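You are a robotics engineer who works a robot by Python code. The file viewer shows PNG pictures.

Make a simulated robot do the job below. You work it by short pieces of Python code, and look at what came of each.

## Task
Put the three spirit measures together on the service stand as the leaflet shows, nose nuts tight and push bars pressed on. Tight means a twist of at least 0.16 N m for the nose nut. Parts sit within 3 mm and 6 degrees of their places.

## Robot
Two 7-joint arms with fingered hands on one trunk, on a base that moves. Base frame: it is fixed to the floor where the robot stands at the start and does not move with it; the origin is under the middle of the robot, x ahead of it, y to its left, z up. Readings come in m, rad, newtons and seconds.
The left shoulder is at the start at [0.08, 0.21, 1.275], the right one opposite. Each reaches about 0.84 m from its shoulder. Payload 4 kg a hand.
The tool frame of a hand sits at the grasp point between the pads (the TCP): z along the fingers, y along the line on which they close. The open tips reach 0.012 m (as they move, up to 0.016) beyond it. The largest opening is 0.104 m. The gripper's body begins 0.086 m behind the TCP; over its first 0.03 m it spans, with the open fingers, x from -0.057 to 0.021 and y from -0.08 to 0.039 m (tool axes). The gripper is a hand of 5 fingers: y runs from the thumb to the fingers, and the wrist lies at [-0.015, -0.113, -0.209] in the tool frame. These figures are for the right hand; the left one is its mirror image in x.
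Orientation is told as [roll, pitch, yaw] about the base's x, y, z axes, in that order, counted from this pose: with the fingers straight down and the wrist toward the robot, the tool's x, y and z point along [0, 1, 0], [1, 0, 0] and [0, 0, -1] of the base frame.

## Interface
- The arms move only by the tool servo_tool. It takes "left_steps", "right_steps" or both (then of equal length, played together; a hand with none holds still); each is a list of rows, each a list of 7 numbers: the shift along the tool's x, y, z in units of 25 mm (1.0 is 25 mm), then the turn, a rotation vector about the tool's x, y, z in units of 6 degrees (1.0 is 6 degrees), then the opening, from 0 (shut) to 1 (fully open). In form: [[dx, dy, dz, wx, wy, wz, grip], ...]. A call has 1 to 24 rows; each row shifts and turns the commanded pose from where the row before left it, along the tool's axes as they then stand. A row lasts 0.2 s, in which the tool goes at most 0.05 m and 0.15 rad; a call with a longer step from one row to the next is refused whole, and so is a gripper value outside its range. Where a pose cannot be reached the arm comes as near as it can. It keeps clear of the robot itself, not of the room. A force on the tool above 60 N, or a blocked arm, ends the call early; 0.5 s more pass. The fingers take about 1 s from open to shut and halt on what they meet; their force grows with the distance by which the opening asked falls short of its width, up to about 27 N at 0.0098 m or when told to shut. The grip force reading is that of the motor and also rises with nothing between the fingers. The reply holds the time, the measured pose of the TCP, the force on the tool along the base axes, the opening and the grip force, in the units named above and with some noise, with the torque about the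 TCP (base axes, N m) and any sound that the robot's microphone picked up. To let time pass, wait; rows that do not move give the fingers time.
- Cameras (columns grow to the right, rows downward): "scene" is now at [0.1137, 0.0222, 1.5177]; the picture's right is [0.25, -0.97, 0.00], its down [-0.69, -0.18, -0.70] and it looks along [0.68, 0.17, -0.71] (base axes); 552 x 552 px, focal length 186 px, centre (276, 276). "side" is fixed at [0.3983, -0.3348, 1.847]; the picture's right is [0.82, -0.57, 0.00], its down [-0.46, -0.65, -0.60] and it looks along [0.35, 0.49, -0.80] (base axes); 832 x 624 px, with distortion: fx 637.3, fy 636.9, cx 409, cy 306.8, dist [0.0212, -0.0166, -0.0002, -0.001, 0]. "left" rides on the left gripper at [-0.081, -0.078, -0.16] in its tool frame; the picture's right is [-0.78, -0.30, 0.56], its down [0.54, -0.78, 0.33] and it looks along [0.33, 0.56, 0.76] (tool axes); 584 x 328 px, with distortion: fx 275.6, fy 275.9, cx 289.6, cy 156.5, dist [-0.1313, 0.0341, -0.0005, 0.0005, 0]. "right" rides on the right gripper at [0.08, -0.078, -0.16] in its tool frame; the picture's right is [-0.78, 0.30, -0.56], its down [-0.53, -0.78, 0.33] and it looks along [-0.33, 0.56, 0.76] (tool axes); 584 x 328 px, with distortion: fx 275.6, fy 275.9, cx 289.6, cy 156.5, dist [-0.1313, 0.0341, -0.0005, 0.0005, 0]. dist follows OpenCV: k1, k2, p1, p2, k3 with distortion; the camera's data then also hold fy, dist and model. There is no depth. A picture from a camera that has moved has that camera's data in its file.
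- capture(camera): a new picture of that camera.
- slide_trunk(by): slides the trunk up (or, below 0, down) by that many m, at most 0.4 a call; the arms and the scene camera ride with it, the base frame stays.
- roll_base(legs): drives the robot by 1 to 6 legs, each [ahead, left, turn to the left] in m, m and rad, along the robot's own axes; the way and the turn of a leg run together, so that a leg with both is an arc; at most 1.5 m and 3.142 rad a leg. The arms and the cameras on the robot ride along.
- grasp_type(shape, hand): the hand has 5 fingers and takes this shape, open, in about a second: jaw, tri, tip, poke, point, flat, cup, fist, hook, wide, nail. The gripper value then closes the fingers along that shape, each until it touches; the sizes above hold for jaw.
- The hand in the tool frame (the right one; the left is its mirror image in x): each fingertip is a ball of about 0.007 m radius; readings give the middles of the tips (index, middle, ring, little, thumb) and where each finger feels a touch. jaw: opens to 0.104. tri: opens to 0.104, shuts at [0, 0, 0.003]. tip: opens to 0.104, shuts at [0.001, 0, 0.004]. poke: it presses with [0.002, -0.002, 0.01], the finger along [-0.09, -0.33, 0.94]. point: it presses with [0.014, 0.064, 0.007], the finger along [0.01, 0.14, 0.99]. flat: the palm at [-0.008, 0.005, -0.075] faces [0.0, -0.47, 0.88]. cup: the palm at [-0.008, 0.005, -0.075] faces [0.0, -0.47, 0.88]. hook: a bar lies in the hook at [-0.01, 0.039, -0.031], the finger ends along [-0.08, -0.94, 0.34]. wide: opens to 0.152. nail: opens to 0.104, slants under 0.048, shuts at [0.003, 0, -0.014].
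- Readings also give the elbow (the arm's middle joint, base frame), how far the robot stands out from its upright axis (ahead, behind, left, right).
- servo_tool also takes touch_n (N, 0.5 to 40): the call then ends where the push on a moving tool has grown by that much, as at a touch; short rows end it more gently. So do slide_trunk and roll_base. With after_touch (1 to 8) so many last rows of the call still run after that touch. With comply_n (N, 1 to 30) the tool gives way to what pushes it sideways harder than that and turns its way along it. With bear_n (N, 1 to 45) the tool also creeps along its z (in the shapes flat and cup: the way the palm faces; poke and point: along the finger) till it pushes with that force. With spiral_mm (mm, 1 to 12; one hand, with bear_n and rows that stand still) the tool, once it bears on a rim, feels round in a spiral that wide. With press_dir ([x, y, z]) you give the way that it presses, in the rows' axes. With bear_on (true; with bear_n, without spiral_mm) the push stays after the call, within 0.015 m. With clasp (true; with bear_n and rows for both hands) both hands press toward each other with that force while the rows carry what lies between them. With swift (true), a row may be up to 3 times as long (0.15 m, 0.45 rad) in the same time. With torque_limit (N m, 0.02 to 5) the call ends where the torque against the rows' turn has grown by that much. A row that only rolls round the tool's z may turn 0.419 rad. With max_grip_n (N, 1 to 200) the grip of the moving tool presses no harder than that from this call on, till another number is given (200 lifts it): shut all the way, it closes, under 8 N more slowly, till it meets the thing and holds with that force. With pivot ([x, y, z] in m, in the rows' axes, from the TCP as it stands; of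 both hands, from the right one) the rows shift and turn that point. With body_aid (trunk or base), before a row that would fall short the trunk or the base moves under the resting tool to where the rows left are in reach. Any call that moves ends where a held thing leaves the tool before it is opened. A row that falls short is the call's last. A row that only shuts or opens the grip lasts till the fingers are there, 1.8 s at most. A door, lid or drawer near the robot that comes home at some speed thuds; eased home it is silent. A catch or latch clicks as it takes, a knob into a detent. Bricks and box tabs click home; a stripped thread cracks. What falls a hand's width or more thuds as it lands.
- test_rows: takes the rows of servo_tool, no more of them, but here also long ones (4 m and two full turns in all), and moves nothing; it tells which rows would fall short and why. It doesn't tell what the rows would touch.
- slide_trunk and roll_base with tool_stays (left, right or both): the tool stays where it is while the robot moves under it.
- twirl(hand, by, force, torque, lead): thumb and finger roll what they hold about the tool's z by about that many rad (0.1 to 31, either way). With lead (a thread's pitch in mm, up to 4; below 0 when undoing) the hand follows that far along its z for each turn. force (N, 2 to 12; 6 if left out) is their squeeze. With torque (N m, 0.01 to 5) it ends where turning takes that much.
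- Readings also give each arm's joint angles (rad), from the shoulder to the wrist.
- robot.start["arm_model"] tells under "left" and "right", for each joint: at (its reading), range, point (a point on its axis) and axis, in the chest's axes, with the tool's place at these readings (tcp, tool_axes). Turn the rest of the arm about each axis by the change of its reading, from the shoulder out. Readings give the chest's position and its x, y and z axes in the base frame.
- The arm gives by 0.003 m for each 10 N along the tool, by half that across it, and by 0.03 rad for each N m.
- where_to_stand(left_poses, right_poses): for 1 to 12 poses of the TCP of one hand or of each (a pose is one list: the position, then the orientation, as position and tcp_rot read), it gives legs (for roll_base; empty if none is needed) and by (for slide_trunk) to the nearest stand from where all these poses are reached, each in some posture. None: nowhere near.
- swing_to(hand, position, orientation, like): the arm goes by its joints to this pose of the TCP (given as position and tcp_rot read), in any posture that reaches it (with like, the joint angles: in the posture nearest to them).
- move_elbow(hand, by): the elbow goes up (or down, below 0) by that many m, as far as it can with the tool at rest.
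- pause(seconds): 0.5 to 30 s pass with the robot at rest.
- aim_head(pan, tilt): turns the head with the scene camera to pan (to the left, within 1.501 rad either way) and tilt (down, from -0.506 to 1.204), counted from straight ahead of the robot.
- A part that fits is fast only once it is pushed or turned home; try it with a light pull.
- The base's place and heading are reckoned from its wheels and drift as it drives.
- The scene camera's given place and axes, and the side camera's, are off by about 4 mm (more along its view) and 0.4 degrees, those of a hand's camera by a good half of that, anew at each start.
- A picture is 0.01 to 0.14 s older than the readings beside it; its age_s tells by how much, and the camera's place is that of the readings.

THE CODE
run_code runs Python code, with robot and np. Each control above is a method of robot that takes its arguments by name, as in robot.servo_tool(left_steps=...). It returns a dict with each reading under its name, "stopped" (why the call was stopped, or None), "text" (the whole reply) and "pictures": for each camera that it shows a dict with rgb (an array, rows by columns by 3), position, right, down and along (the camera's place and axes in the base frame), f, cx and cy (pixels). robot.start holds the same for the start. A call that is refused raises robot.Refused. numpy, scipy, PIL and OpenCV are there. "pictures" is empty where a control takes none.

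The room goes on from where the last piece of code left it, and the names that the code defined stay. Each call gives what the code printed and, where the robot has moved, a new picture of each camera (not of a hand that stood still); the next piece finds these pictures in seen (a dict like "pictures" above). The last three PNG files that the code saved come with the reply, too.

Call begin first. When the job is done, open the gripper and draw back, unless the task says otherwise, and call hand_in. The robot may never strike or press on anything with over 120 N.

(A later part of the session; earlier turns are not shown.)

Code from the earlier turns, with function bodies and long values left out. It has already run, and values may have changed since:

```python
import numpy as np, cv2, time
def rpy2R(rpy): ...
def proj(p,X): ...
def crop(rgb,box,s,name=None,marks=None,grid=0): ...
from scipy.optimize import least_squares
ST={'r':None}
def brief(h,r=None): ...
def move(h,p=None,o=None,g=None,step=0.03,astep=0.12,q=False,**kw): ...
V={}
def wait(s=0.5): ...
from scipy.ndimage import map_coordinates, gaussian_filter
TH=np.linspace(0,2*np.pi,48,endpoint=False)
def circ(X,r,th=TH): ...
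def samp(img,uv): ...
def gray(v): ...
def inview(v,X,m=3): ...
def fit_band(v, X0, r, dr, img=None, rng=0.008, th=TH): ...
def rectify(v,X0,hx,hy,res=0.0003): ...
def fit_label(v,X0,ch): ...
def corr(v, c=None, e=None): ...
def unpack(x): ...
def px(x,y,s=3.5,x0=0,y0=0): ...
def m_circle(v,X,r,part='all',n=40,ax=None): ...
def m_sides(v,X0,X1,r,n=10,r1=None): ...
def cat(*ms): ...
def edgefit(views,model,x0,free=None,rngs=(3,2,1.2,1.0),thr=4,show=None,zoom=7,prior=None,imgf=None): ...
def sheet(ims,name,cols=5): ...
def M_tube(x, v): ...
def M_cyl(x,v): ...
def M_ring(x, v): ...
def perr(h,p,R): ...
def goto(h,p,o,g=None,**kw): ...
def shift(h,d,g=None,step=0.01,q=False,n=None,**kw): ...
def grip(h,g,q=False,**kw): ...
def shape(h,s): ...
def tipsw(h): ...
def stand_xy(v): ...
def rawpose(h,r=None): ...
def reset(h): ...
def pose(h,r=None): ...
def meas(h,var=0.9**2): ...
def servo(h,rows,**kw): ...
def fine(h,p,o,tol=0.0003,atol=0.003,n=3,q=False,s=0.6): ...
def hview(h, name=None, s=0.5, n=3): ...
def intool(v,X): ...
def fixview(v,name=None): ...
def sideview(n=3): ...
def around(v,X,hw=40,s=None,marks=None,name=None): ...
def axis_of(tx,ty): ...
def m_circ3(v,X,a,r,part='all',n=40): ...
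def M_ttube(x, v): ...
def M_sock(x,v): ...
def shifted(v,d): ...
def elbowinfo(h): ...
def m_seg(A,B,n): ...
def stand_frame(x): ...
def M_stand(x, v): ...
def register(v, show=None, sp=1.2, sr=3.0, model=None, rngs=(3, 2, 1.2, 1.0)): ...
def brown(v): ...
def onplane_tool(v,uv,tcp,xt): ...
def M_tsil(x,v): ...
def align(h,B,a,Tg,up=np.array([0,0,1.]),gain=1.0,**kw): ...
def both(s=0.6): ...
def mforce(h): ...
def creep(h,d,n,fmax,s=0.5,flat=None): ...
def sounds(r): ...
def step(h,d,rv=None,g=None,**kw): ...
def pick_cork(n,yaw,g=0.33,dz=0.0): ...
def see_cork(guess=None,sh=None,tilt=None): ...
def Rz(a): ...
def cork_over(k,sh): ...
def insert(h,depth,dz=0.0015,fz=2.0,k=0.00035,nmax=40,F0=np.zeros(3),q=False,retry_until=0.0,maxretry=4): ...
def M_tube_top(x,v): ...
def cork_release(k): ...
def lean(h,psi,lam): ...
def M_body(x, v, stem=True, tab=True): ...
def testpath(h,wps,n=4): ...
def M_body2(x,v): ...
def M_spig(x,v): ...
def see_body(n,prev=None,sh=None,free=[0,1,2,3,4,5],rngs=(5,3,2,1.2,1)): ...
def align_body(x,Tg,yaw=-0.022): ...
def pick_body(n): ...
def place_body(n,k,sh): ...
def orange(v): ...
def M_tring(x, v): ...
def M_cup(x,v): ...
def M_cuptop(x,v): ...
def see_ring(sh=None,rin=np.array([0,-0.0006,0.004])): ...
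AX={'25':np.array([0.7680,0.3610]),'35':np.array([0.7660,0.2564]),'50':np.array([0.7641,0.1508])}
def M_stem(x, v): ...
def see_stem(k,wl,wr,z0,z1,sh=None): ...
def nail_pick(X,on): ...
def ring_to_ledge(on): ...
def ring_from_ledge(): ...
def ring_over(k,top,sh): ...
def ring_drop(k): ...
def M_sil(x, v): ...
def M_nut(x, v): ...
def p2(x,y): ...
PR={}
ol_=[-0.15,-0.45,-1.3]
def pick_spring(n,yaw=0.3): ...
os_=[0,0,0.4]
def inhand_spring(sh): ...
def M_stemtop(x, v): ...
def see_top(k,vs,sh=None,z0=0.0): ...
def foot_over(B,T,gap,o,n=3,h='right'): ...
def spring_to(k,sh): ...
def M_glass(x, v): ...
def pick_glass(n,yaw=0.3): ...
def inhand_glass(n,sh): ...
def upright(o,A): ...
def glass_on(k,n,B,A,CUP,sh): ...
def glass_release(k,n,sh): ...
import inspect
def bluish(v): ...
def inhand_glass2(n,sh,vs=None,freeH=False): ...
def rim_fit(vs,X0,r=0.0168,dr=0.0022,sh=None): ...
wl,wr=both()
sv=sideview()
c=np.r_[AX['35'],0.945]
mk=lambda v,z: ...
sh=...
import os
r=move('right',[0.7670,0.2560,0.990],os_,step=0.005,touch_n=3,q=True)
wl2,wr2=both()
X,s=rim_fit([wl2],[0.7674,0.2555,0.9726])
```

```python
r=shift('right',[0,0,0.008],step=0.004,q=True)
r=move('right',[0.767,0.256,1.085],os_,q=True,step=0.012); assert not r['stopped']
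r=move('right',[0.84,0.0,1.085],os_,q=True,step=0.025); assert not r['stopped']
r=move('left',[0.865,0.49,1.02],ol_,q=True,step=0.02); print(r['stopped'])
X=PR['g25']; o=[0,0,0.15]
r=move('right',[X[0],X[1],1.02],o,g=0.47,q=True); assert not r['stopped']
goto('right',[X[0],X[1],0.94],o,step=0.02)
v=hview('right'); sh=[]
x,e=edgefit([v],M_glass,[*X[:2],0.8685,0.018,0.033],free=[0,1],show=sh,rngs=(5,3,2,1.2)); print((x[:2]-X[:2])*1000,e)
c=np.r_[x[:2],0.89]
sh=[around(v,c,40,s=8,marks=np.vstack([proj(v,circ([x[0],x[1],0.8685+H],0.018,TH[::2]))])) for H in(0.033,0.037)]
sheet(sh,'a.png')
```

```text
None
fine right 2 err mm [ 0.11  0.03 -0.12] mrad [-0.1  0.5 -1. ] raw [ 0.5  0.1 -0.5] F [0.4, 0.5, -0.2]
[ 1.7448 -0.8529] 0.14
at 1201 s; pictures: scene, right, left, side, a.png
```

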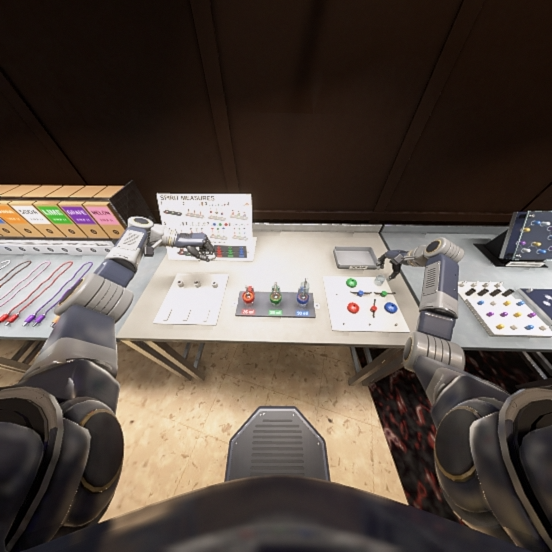

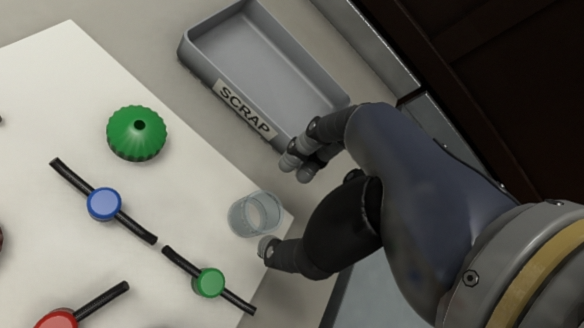

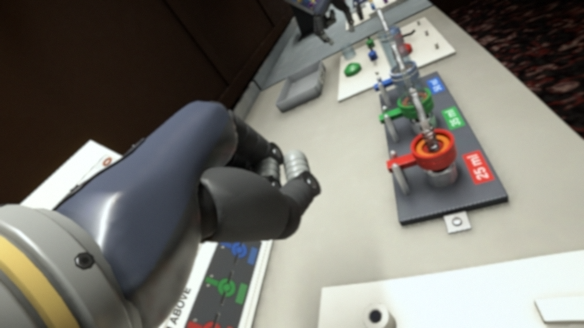

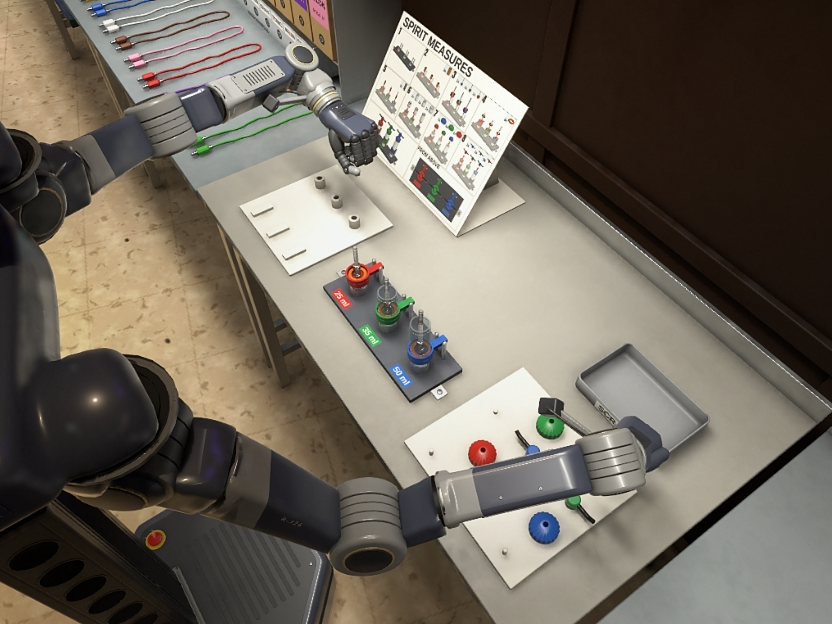

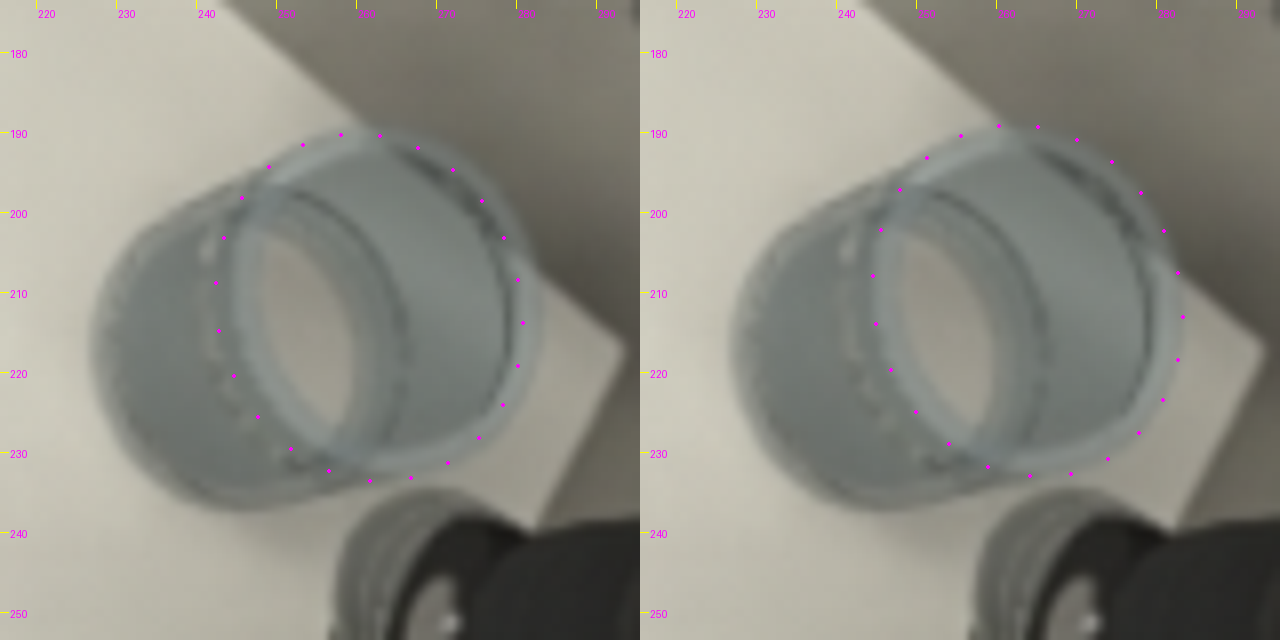

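```python
GH={'g50':0.076,'g35':0.053,'g25':0.037}
PR['g25']=np.array([x[0],x[1],0.9055])
k='25';n='g25'
sh=pick_glass(n,yaw=0.15)
r=move('right',[0.865,-0.17,1.03],[0,0,0.2],q=True,step=0.02); assert not r['stopped']
r=move('right',[0.84,0.0,1.085],os_,q=True,step=0.02); assert not r['stopped']
r=move('right',[0.85,AX[k][1]-0.02,1.085],os_,q=True,step=0.02); assert not r['stopped']
r=move('right',[0.845,AX[k][1]-0.01,0.995],os_,q=True,step=0.015,touch_n=4); assert not r['stopped']
B,A=inhand_glass2(n,sh)
wl,wr=both(); CUP,e=edgefit([wl,wr],M_cuptop,[*AX[k],0.9255],rngs=(2,1.2,1),show=sh); print(CUP,e)
sheet(sh,'a.png',cols=4)
```

```text
fine right 2 err mm [-0.04  0.18  0.51] mrad [-0.   0.2  1.6] raw [-0.2  0.8  2.3] F [0.2, -0.9, -0.1]
g25 [ 0.8646 -0.0348] 0.22
in tool [1.1177 0.3177 3.3309] 0.22
right t 1209.5 p [0.8786, -0.1916, 0.8975] rot [0.0, -0.001, 0.154] F [0.6, -0.1, 0.7] T [0.0, -0.01, 0.0] w 0.0295 gf 5.2 stop None
    right joints allow a turn about the tool's z of: [1.92, -0.524] | right_mean force: [0.07, 0.05, 0.3] | right_touch: [[0.008, 0.0162, 0.0041], [-0.0056, 0.0146, 0.0043], -, -, [0.0003, -0.019, 0.003]]
   tips [[9.7, 20.8, 3.5], [-9.1, 20.5, 3.9], [-24.8, -7.6, -57.2], [-36.3, -7.9, -63.4], [0.2, -24.6, 2.6]]
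[-0.33 -0.13  0.03] 0.0271
[-0.26 -0.18  0.02] 0.0271
glass foot in tool [ 1.033  -1.9469 30.1507] axis [-0.0388  0.0668 -0.997 ] H 0.037 0.33
[0.7678 0.3605 0.9262] 0.34
at 1228 s; pictures: scene, right, side, a.png
```

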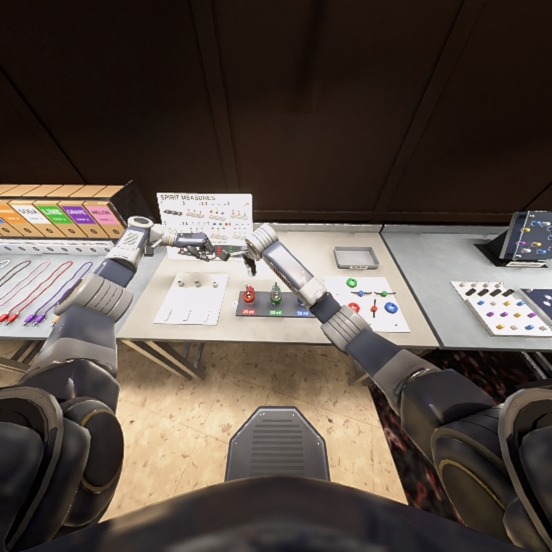

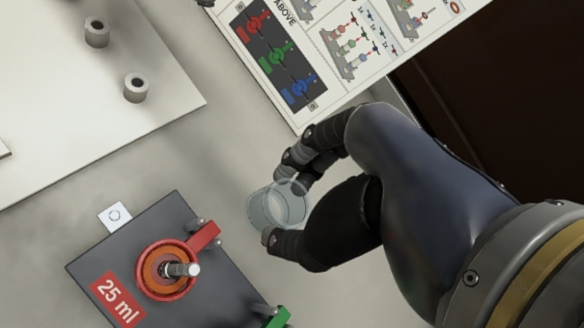

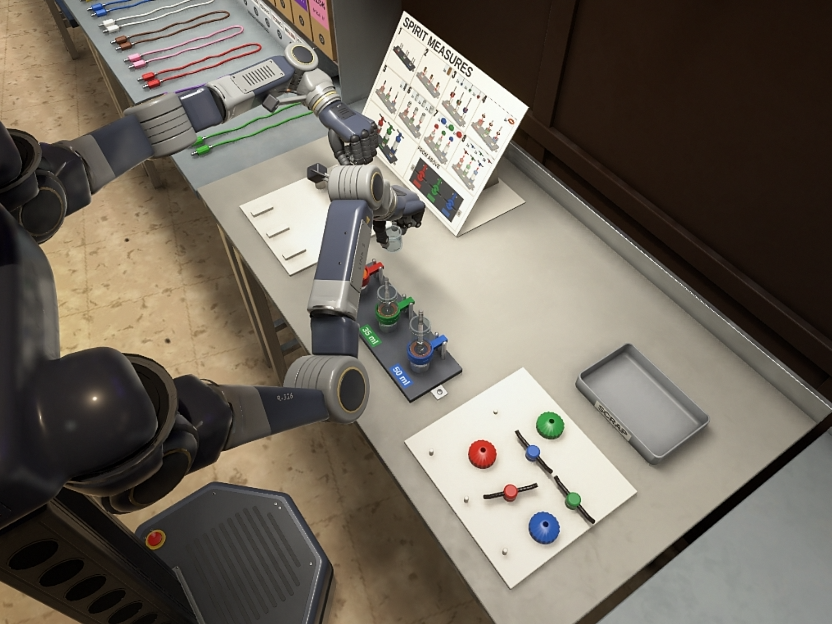

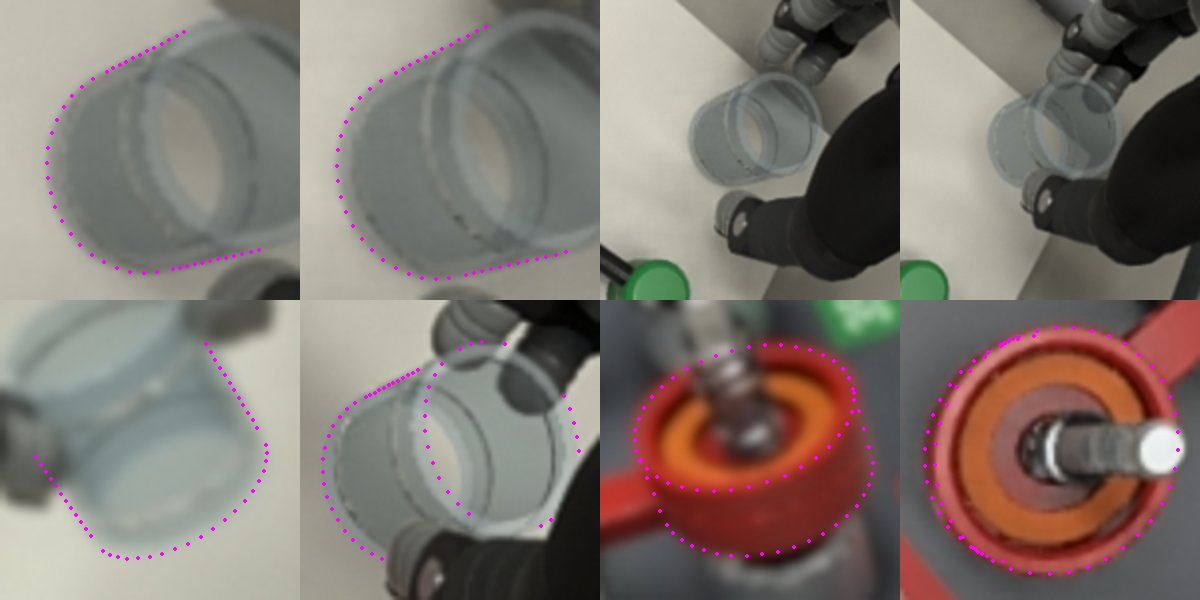

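```python
def tipcentre(h,n=4):
    T=[]
    for i in range(n): wait(0.5); T.append(np.array(ST['r'][h+'_fingertips'])[[0,1,4]])
    T=np.mean(T,0); s=least_squares(lambda c:np.linalg.norm(T[:,:2]-c[:2],axis=1)-c[2],[0,0,0.025]).x
    print('tips',(T*1000).round(1).tolist(),'centre',(s*1000).round(1)); return np.r_[s[:2],T[:,2].mean()]
G=tipcentre('right')
def inhand_glass3(n,sh,G):
    H=GH[n]; wl,wr=both(); p,R=wr['tcp']; b=p+R@(G+[0,0,H-0.009]); a=-R[:,2]
    def pr(x):
        a=axis_of(x[3]*10,x[4]*10); g=intool(wr,x[:3]+a*(x[5]-0.009)); return (g-G)*1000/np.array([0.5,0.3,1.5])
    def M(x,v):
        b=np.array(x[:3]);a=axis_of(x[3]*10,x[4]*10)
        P,T=cat(m_sides(v,b,b+a*(x[5]-0.012),0.018,n=12),m_circ3(v,b,a,0.018,'front'))
        if v['cam'] not in st:
            from scipy.ndimage import minimum_filter
            st[v['cam']]=samp(minimum_filter(gaussian_filter(gray(v),1.0),5),proj(v,P))>100
        return P[st[v['cam']]],T[st[v['cam']]]
    st={}
    x,e=edgefit([wl,wr],M,[*b,a[0]/10,a[1]/10,H],free=[0,1,2,3,4],show=sh,rngs=(2.5,2,1.5,1.2),prior=pr,thr=8,imgf=bluish)
    B=intool(wr,x[:3]); a=axis_of(x[3]*10,x[4]*10); A=R.T@a; print('glass foot in tool',B*1000,'axis',A,e)
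    sh+=[around(v,x[:3]+a*H,25,s=5,marks=proj(v,m_circ3(v,x[:3]+a*H,a,0.018,'all')[0])) for v in(wl,wr)]
    return B,A
sh=[]; B,A=inhand_glass3(n,sh,G); sheet(sh,'a.png')
```

```text
tips [[8.6, 20.1, 4.2], [-8.4, 20.5, 4.0], [0.5, -24.0, 3.1]] centre [-0.4 -1.  23. ]
glass foot in tool [ 1.1244 -1.6915 30.0082] axis [-0.0563  0.0236 -0.9981] 0.36
at 1231 s; pictures: scene, side, a.png
```

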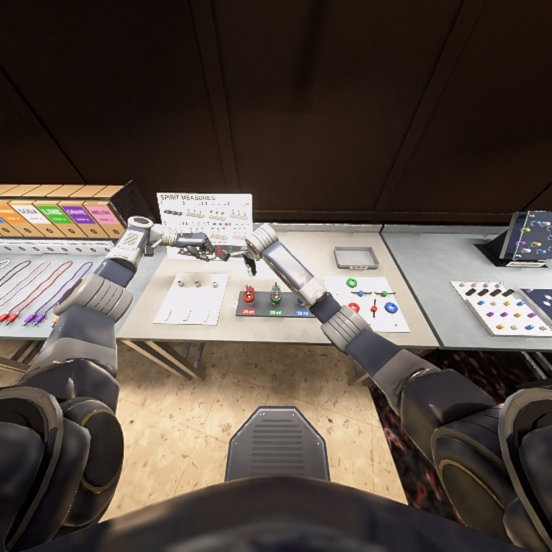

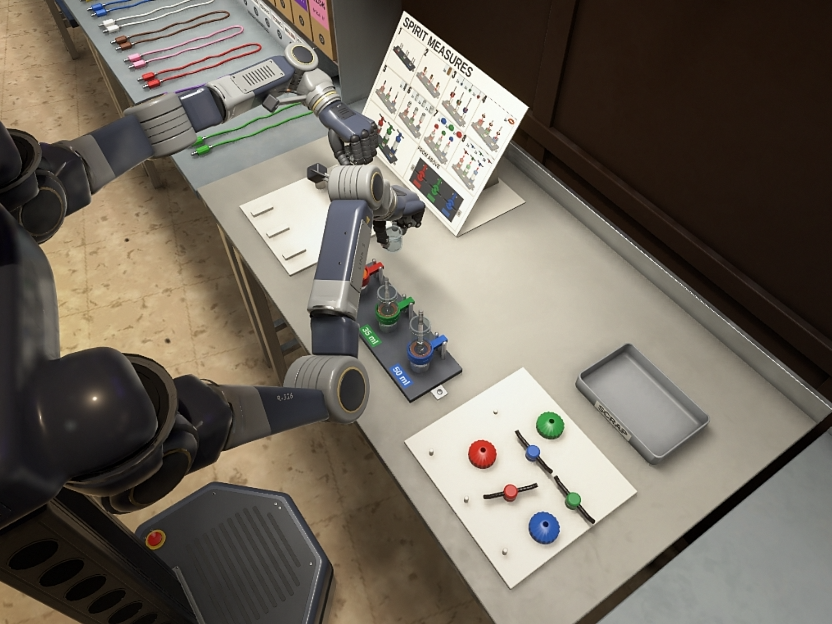

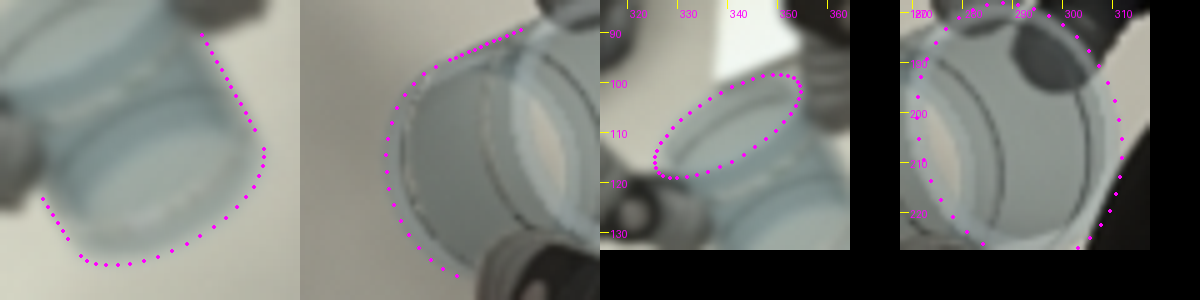

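```python
B=np.array([0.0011,-0.0017,0.0303]); A=np.array([-0.005,0.015,-1.0]); A/=np.linalg.norm(A)
sh=[]
res=glass_on(k,n,B,A,np.array([0.7678,0.3607,0.9255]),sh)
sheet(sh,'a.png',cols=4)
```

```text
off [ 0.5  1.2 -0.5] (array([ -1. ,  -1.1,  -1.4,  -0.6, -10.3,  -1.8]), 0.25)
  off [ 0.5 -0.8  0.2] (array([ -1.2,  -0.2,  -1.8,  -0.4, -12.9,  -2. ]), 0.27)
  off [-0.6  0.1 -0.1] (array([ -0.6,  -0.5,  -1.7,  -0.6, -14.4,  -2. ]), 0.29)
0 done 0.0 z 0.9594 F [-0.  -0.1 -0. ]
1 done 1.0 z 0.9592 F [-0.  -0.3  0.4]
2 done 2.0 z 0.9589 F [-0.  -0.   0.2]
3 done 3.0 z 0.9566 F [0.  0.2 0.2]
4 done 4.0 z 0.9558 F [-0.2  0.2  0. ]
5 done 5.0 z 0.9542 F [ 0.4  0.1 -0.1]
6 done 6.0 z 0.9544 F [0.  0.3 0.2]
7 done 7.0 z 0.9521 F [0.4 0.1 0. ]
8 done 8.0 z 0.9517 F [ 0.1 -0.3  0.8]
9 done 9.0 z 0.9515 F [-0.1 -0.2  2. ]
('force', 0.009000000000000001)
foot [0.768  0.3607 0.9193]
at 1252 s; pictures: scene, right, side, a.png
```

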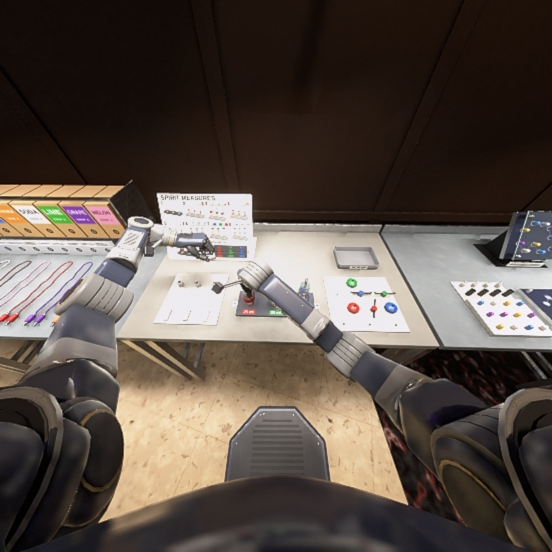

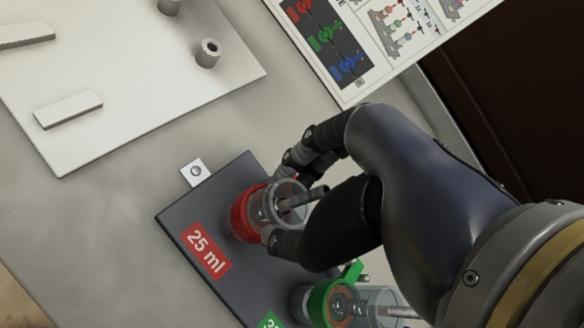

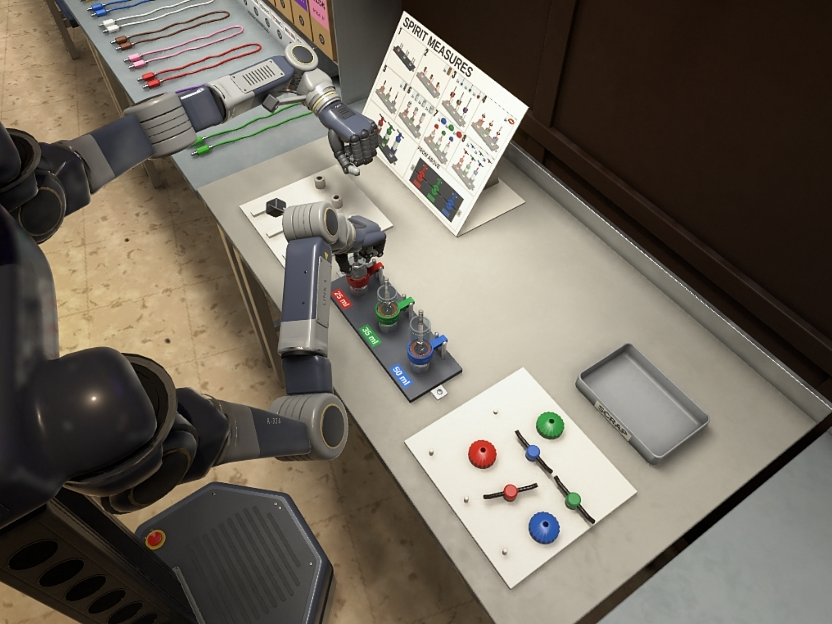

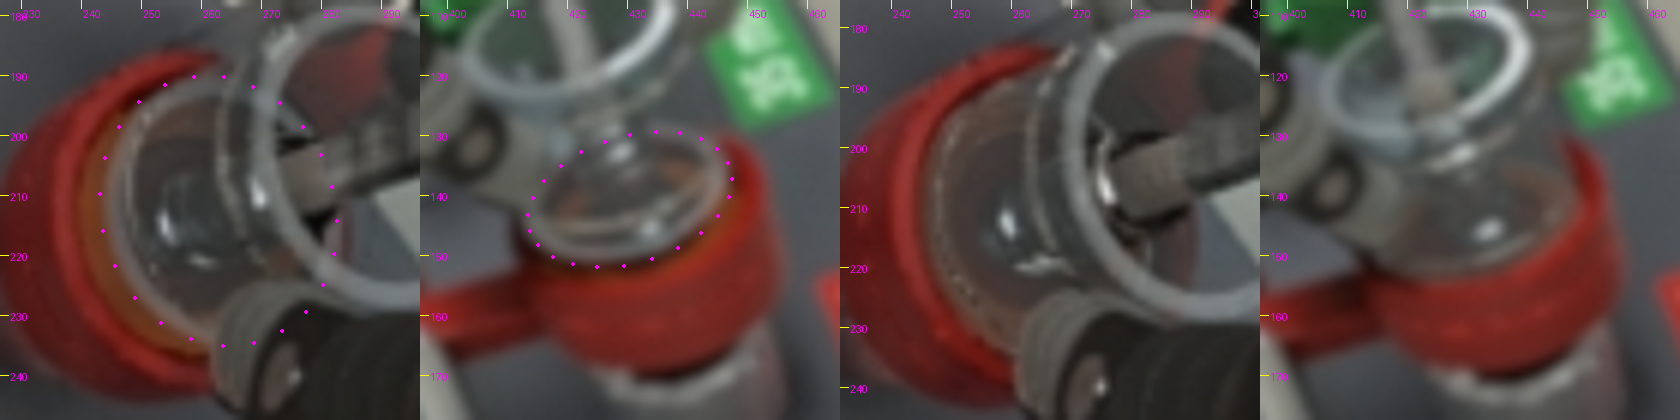

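```python
step('right',[0,0,0.001]); wait(0.5); r=grip('right',0.45,q=True); print(sounds(r))
r=shift('right',[0,0,0.075],step=0.008,touch_n=3,q=True); assert not r['stopped']
wl,wr=both(); sv=sideview(); sh=[]
X,s=rim_fit([wl,wr],[*AX[k],0.9215+GH[n]],sh=sh); print(X,(X[:2]-AX[k])*1000,s)
T=see_top(k,[wl,wr],sh,z0=0.035)
sheet(sh,'a.png',cols=4)
print([kk for kk in V.keys()][:80])
print([f for f in os.listdir('.')])
```

```text
[]
[0.7675 0.3606 0.9592] [-0.4978 -0.3871] 35.643476312393595
stem top [0.7674 0.362  0.9956] base [0.7681 0.3625] 0.57
['leaf', 'r1', 'r2', 'r3', 'r4', 'r5', 'r6', 'r7', 'r8', 'r9', 'r10', 'r11', 'c0', 'c1', 'c2', 'c3', 'c4', 'c5', 'd0', 'd1', 'd2', 'd3', 'd4', 'd5', 'side0', 'side1', 't', 'l_b1', 'q1', 'q2', 'l_before']
['now.json', '.link', '.new', 'a.png', '.mark', 'c.png', '.shown', 'lib0.py', 'printed.txt', 'pics', 'b.png']
at 1259 s; pictures: scene, right, side, a.png
```

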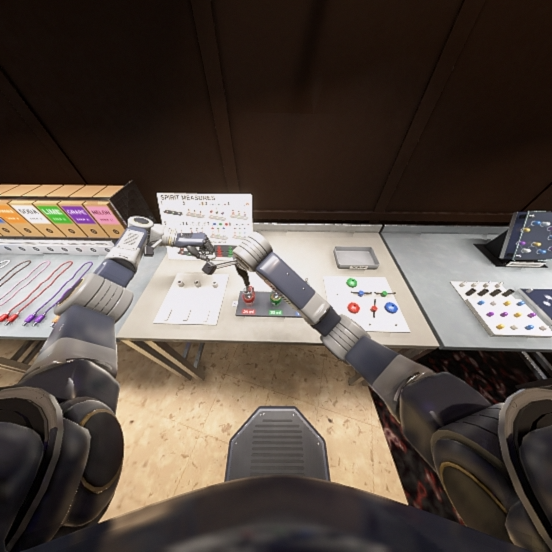

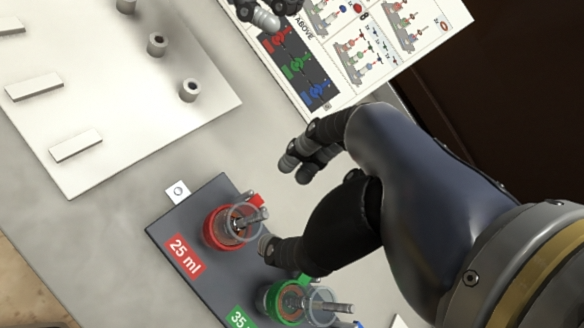

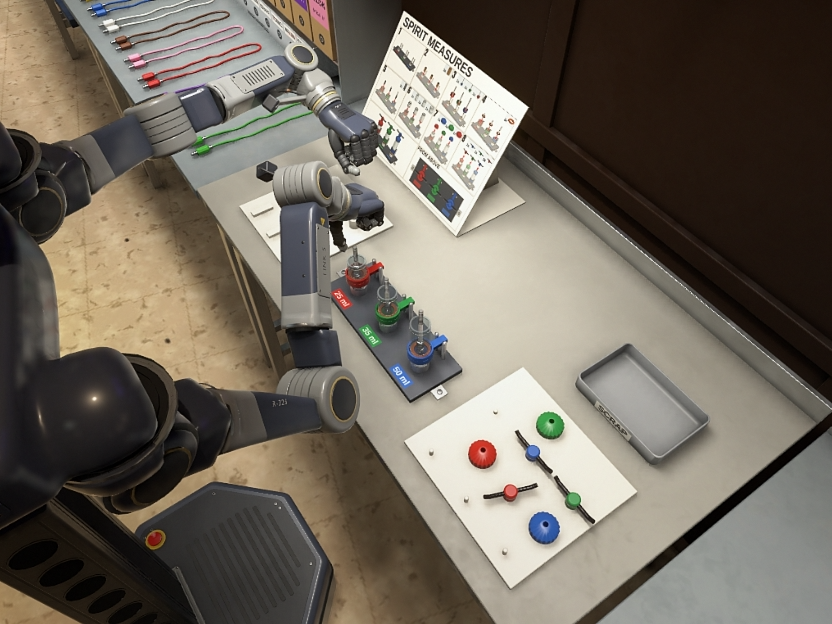

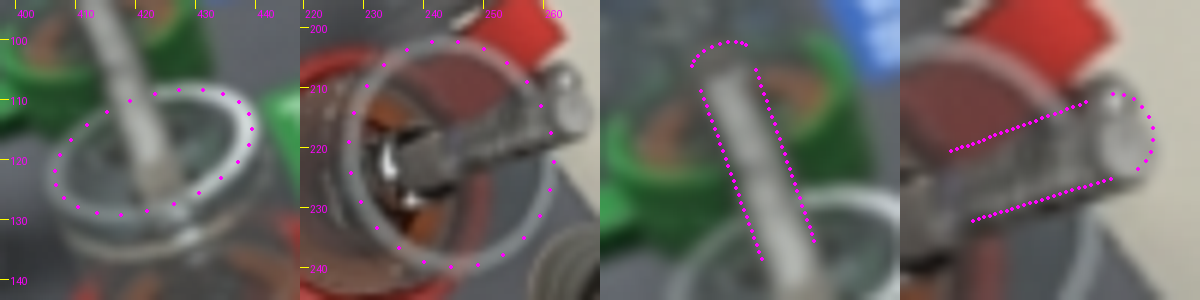

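```python
with open('lib0.py','a') as f:
    f.write("\nGH={'g50':0.076,'g35':0.053,'g25':0.037}\n")
v=V['leaf']; print(v['rgb'].shape, v.get('cam'))
crop(v,(0,0,v['rgb'].shape[1],v['rgb'].shape[0]),2.5,name='a.png')
crop(sv,(355,5,535,240),5,name='b.png')
```

```text
(328, 584, 3) right
at 1259 s; pictures: a.png, b.png
```

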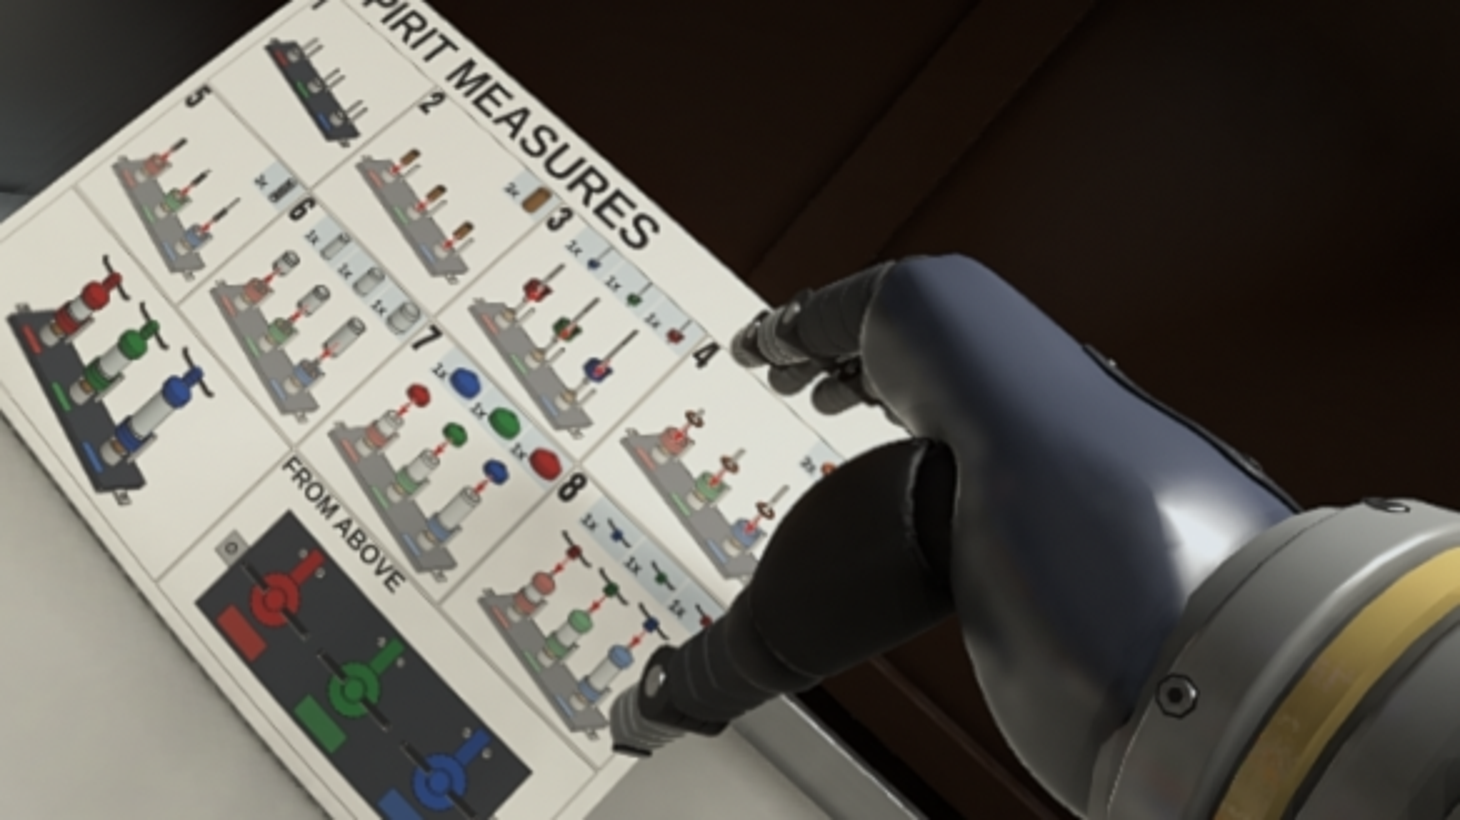

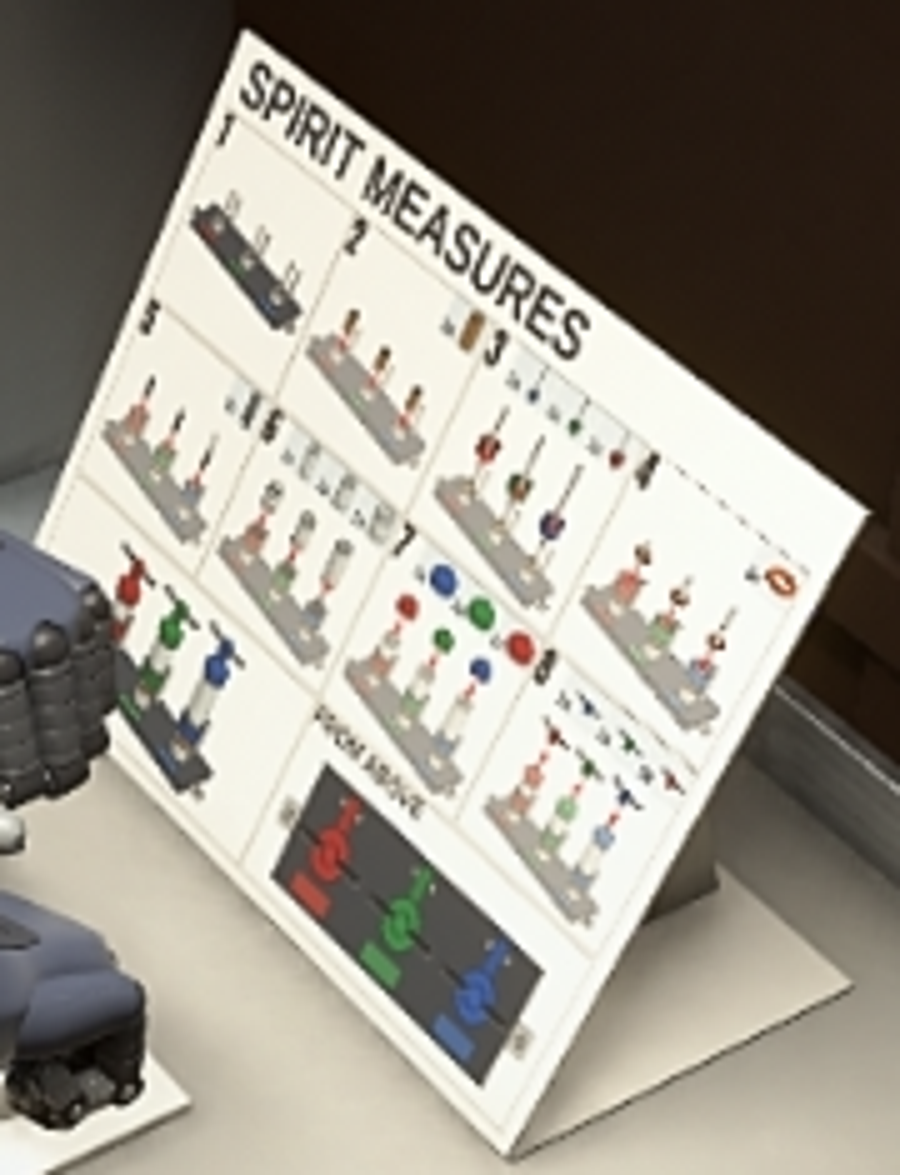

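```python
r=move('right',[0.768,0.361,1.085],os_,q=True,step=0.012); assert not r['stopped']
r=move('right',[0.77,0.02,1.085],os_,q=True,step=0.025); assert not r['stopped']
n='nr'; X=PR[n]; o=[0,0,0.55]
r=move('right',[X[0],X[1],1.0],o,g=0.56,q=True,step=0.02); assert not r['stopped']
goto('right',[X[0],X[1],0.92],o,step=0.015)
v=hview('right'); sh=[]
x,e=edgefit([v],M_nut,[*X[:2],0.892,0.8685,0.0225,0.8817,0.004],free=[0,1],show=sh,rngs=(5,3,2,1.2)); print((x[:2]-X[:2])*1000,e)
sh=[around(v,np.r_[x[:2],0.88],45,s=8),around(v,np.r_[x[:2],0.88],45,s=8,marks=proj(v,M_nut(x,v)[0]))]
sheet(sh,'a.png'); brief('right'); print((np.array(ST['r']['right_fingertips'])*1000).round(1))
```

```text
fine right 2 err mm [-0.12  0.08 -0.2 ] mrad [ 0.2 -0.3  0.8] raw [-0.6  0.4 -1. ] F [-0.2, 0.1, 0.0]
[-0.1086  0.4377] 0.35
right t 1269.6 p [0.7462, -0.0482, 0.921] rot [0.0, 0.002, 0.546] F [0.0, -0.3, 0.3] T [0.01, -0.01, 0.01] w 0.0577 gf 0.1 stop None
    right_mean force: [0.03, 0.02, 0.24]
[[  9.2  36.3   3.8]
 [ -7.5  35.6   4.1]
 [-25.1  -6.7 -54.7]
 [-36.7  -8.8 -61.6]
 [  0.4 -37.3   2.9]]
at 1270 s; pictures: scene, right, side, a.png
```

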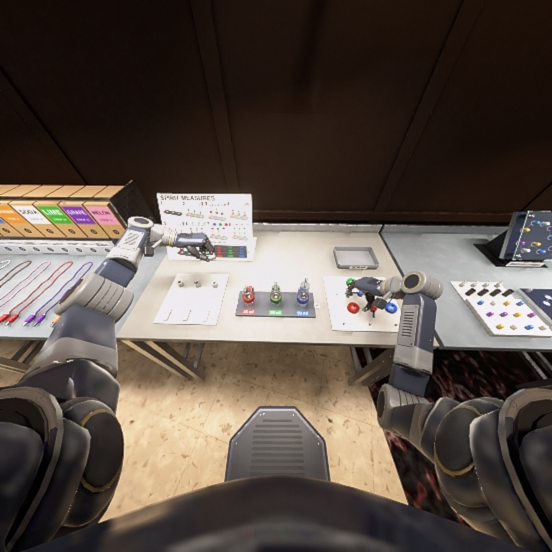

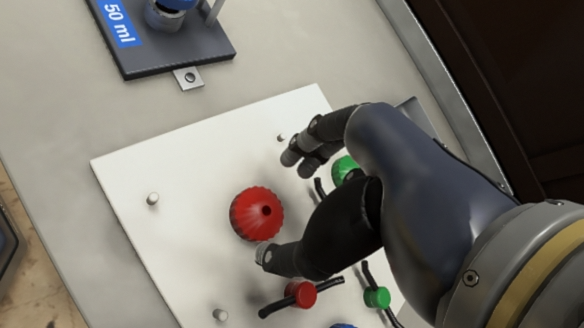

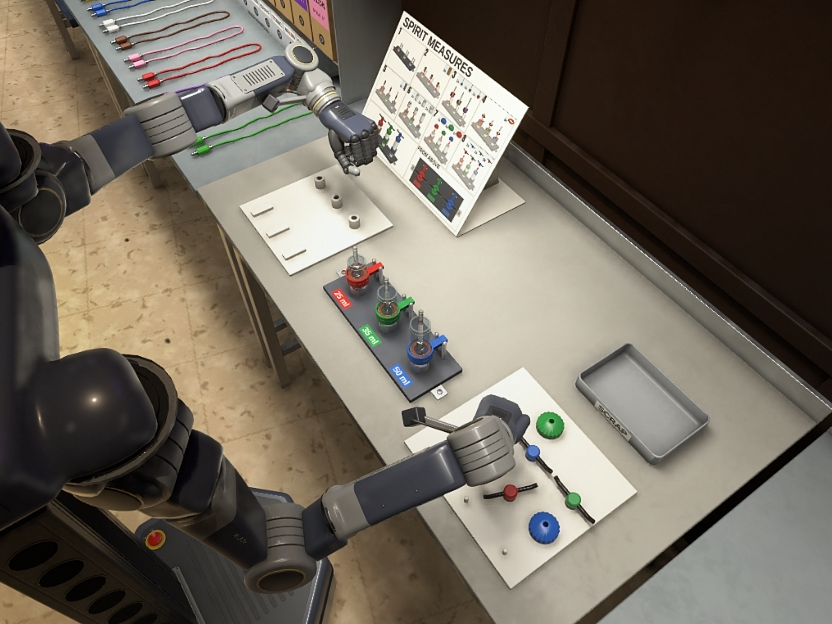

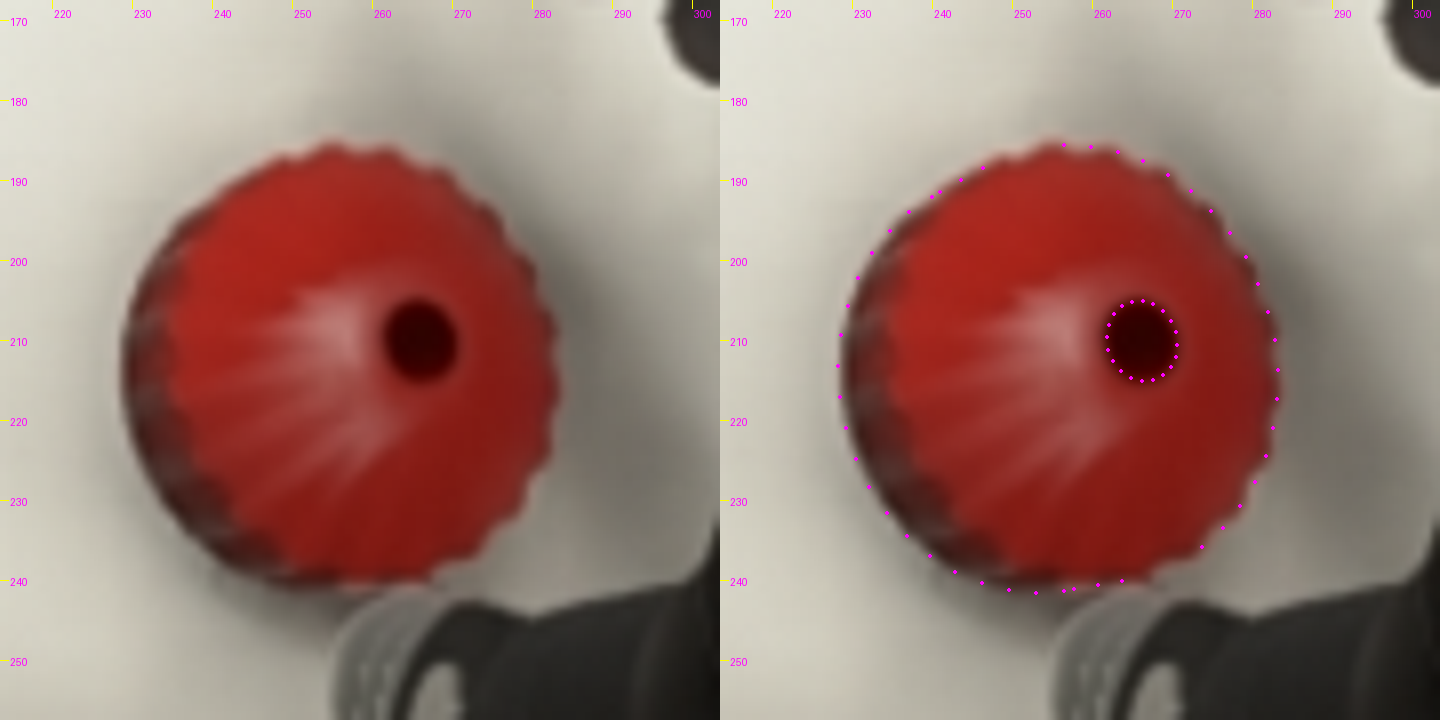

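```python
def grab_nut(x,o,sh,fg=8):
    R=rpy2R(o)
    tgt=np.array([x[0],x[1],0.8812])-R@[0.0002,0,0]
    r=move('right',tgt+[0,0,0.004],o,step=0.005,touch_n=3,q=True); assert not r['stopped'],r['stopped']
    v1=hview('right')
    x,e=edgefit([v1],M_nut,x,free=[0,1],show=sh,rngs=(3,2,1.2)); t=intool(v1,[x[0],x[1],0.8775]); print('in tool',t*1000,e)
    d=pose('right')[1]@(np.r_[t[:2],0]-[0.0002,0.0,0]); d[2]=0
    if 0.0005<np.linalg.norm(d)<0.003: shift('right',d*0.8,q=True)
    dz=(t[2]-0.0037)/4
    creep('right',[0,0,-dz],4,1.5)
    if mforce('right')[2]>1.0: step('right',[0,0,0.001])
    grip('right',0.0,max_grip_n=fg)
    for i in range(2):
        r=shift('right',[0,0,0.006],step=0.002,q=True); wait(0.5); F=mforce('right'); print(F,ST['r']['right_grip_width']); assert np.linalg.norm(F)<3
    shift('right',[0,0,0.02],step=0.008,q=True)
    v3=hview('right'); sh+=[crop(v,(220,140,350,270),3) for v in(v1,v3)]
sh=[]; grab_nut(x,o,sh); sheet(sh,'a.png'); G=tipcentre('right')
```

```text
in tool [-0.8937  0.2067  7.6063] 0.44
0 raw [ 0.7471 -0.0473  0.8848] F [ 0.02 -0.04  0.04] T [0.0, 0.01, 0.02] w 0.0577 [] 
1 raw [ 0.7464 -0.0467  0.8837] F [-0.1   0.03 -0.56] T [-0.04, 0.04, 0.02] w 0.0577 [] 
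2 raw [ 0.7472 -0.0481  0.8821] F [-0.06 -0.3  -0.27] T [0.01, -0.02, 0.0] w 0.0577 [] 
3 raw [ 0.747  -0.0461  0.8811] F [-0.13  0.28 -0.02] T [0.02, 0.0, 0.0] w 0.0577 [] 
right t 1278.2 p [0.747, -0.0462, 0.8811] rot [0.002, 0.002, 0.546] F [-0.9, 0.6, -0.3] T [0.01, 0.01, -0.01] w 0.038 gf 6.0 stop None
    right joints allow a turn about the tool's z of: [3.84, -2.443] | right_mean force: [0.01, -0.05, -0.01] | right_touch: [[0.0068, 0.0198, 0.0042], [-0.0083, 0.0192, 0.0034], -, -, [-0.0002, -0.0227, 0.0031]]
   tips [[9.1, 25.1, 3.7], [-8.5, 24.7, 3.7], [-25.1, -7.1, -57.3], [-36.1, -8.0, -63.3], [-0.9, -29.1, 3.0]]
[ 0.13 -0.07 -0.06] 0.0379
[-0.14 -0.35 -0.34] 0.0379
tips [[9.0, 24.1, 4.8], [-8.4, 25.2, 4.4], [0.0, -28.7, 4.0]] centre [-1.3 -1.3 27.4]
at 1285 s; pictures: scene, right, side, a.png
```

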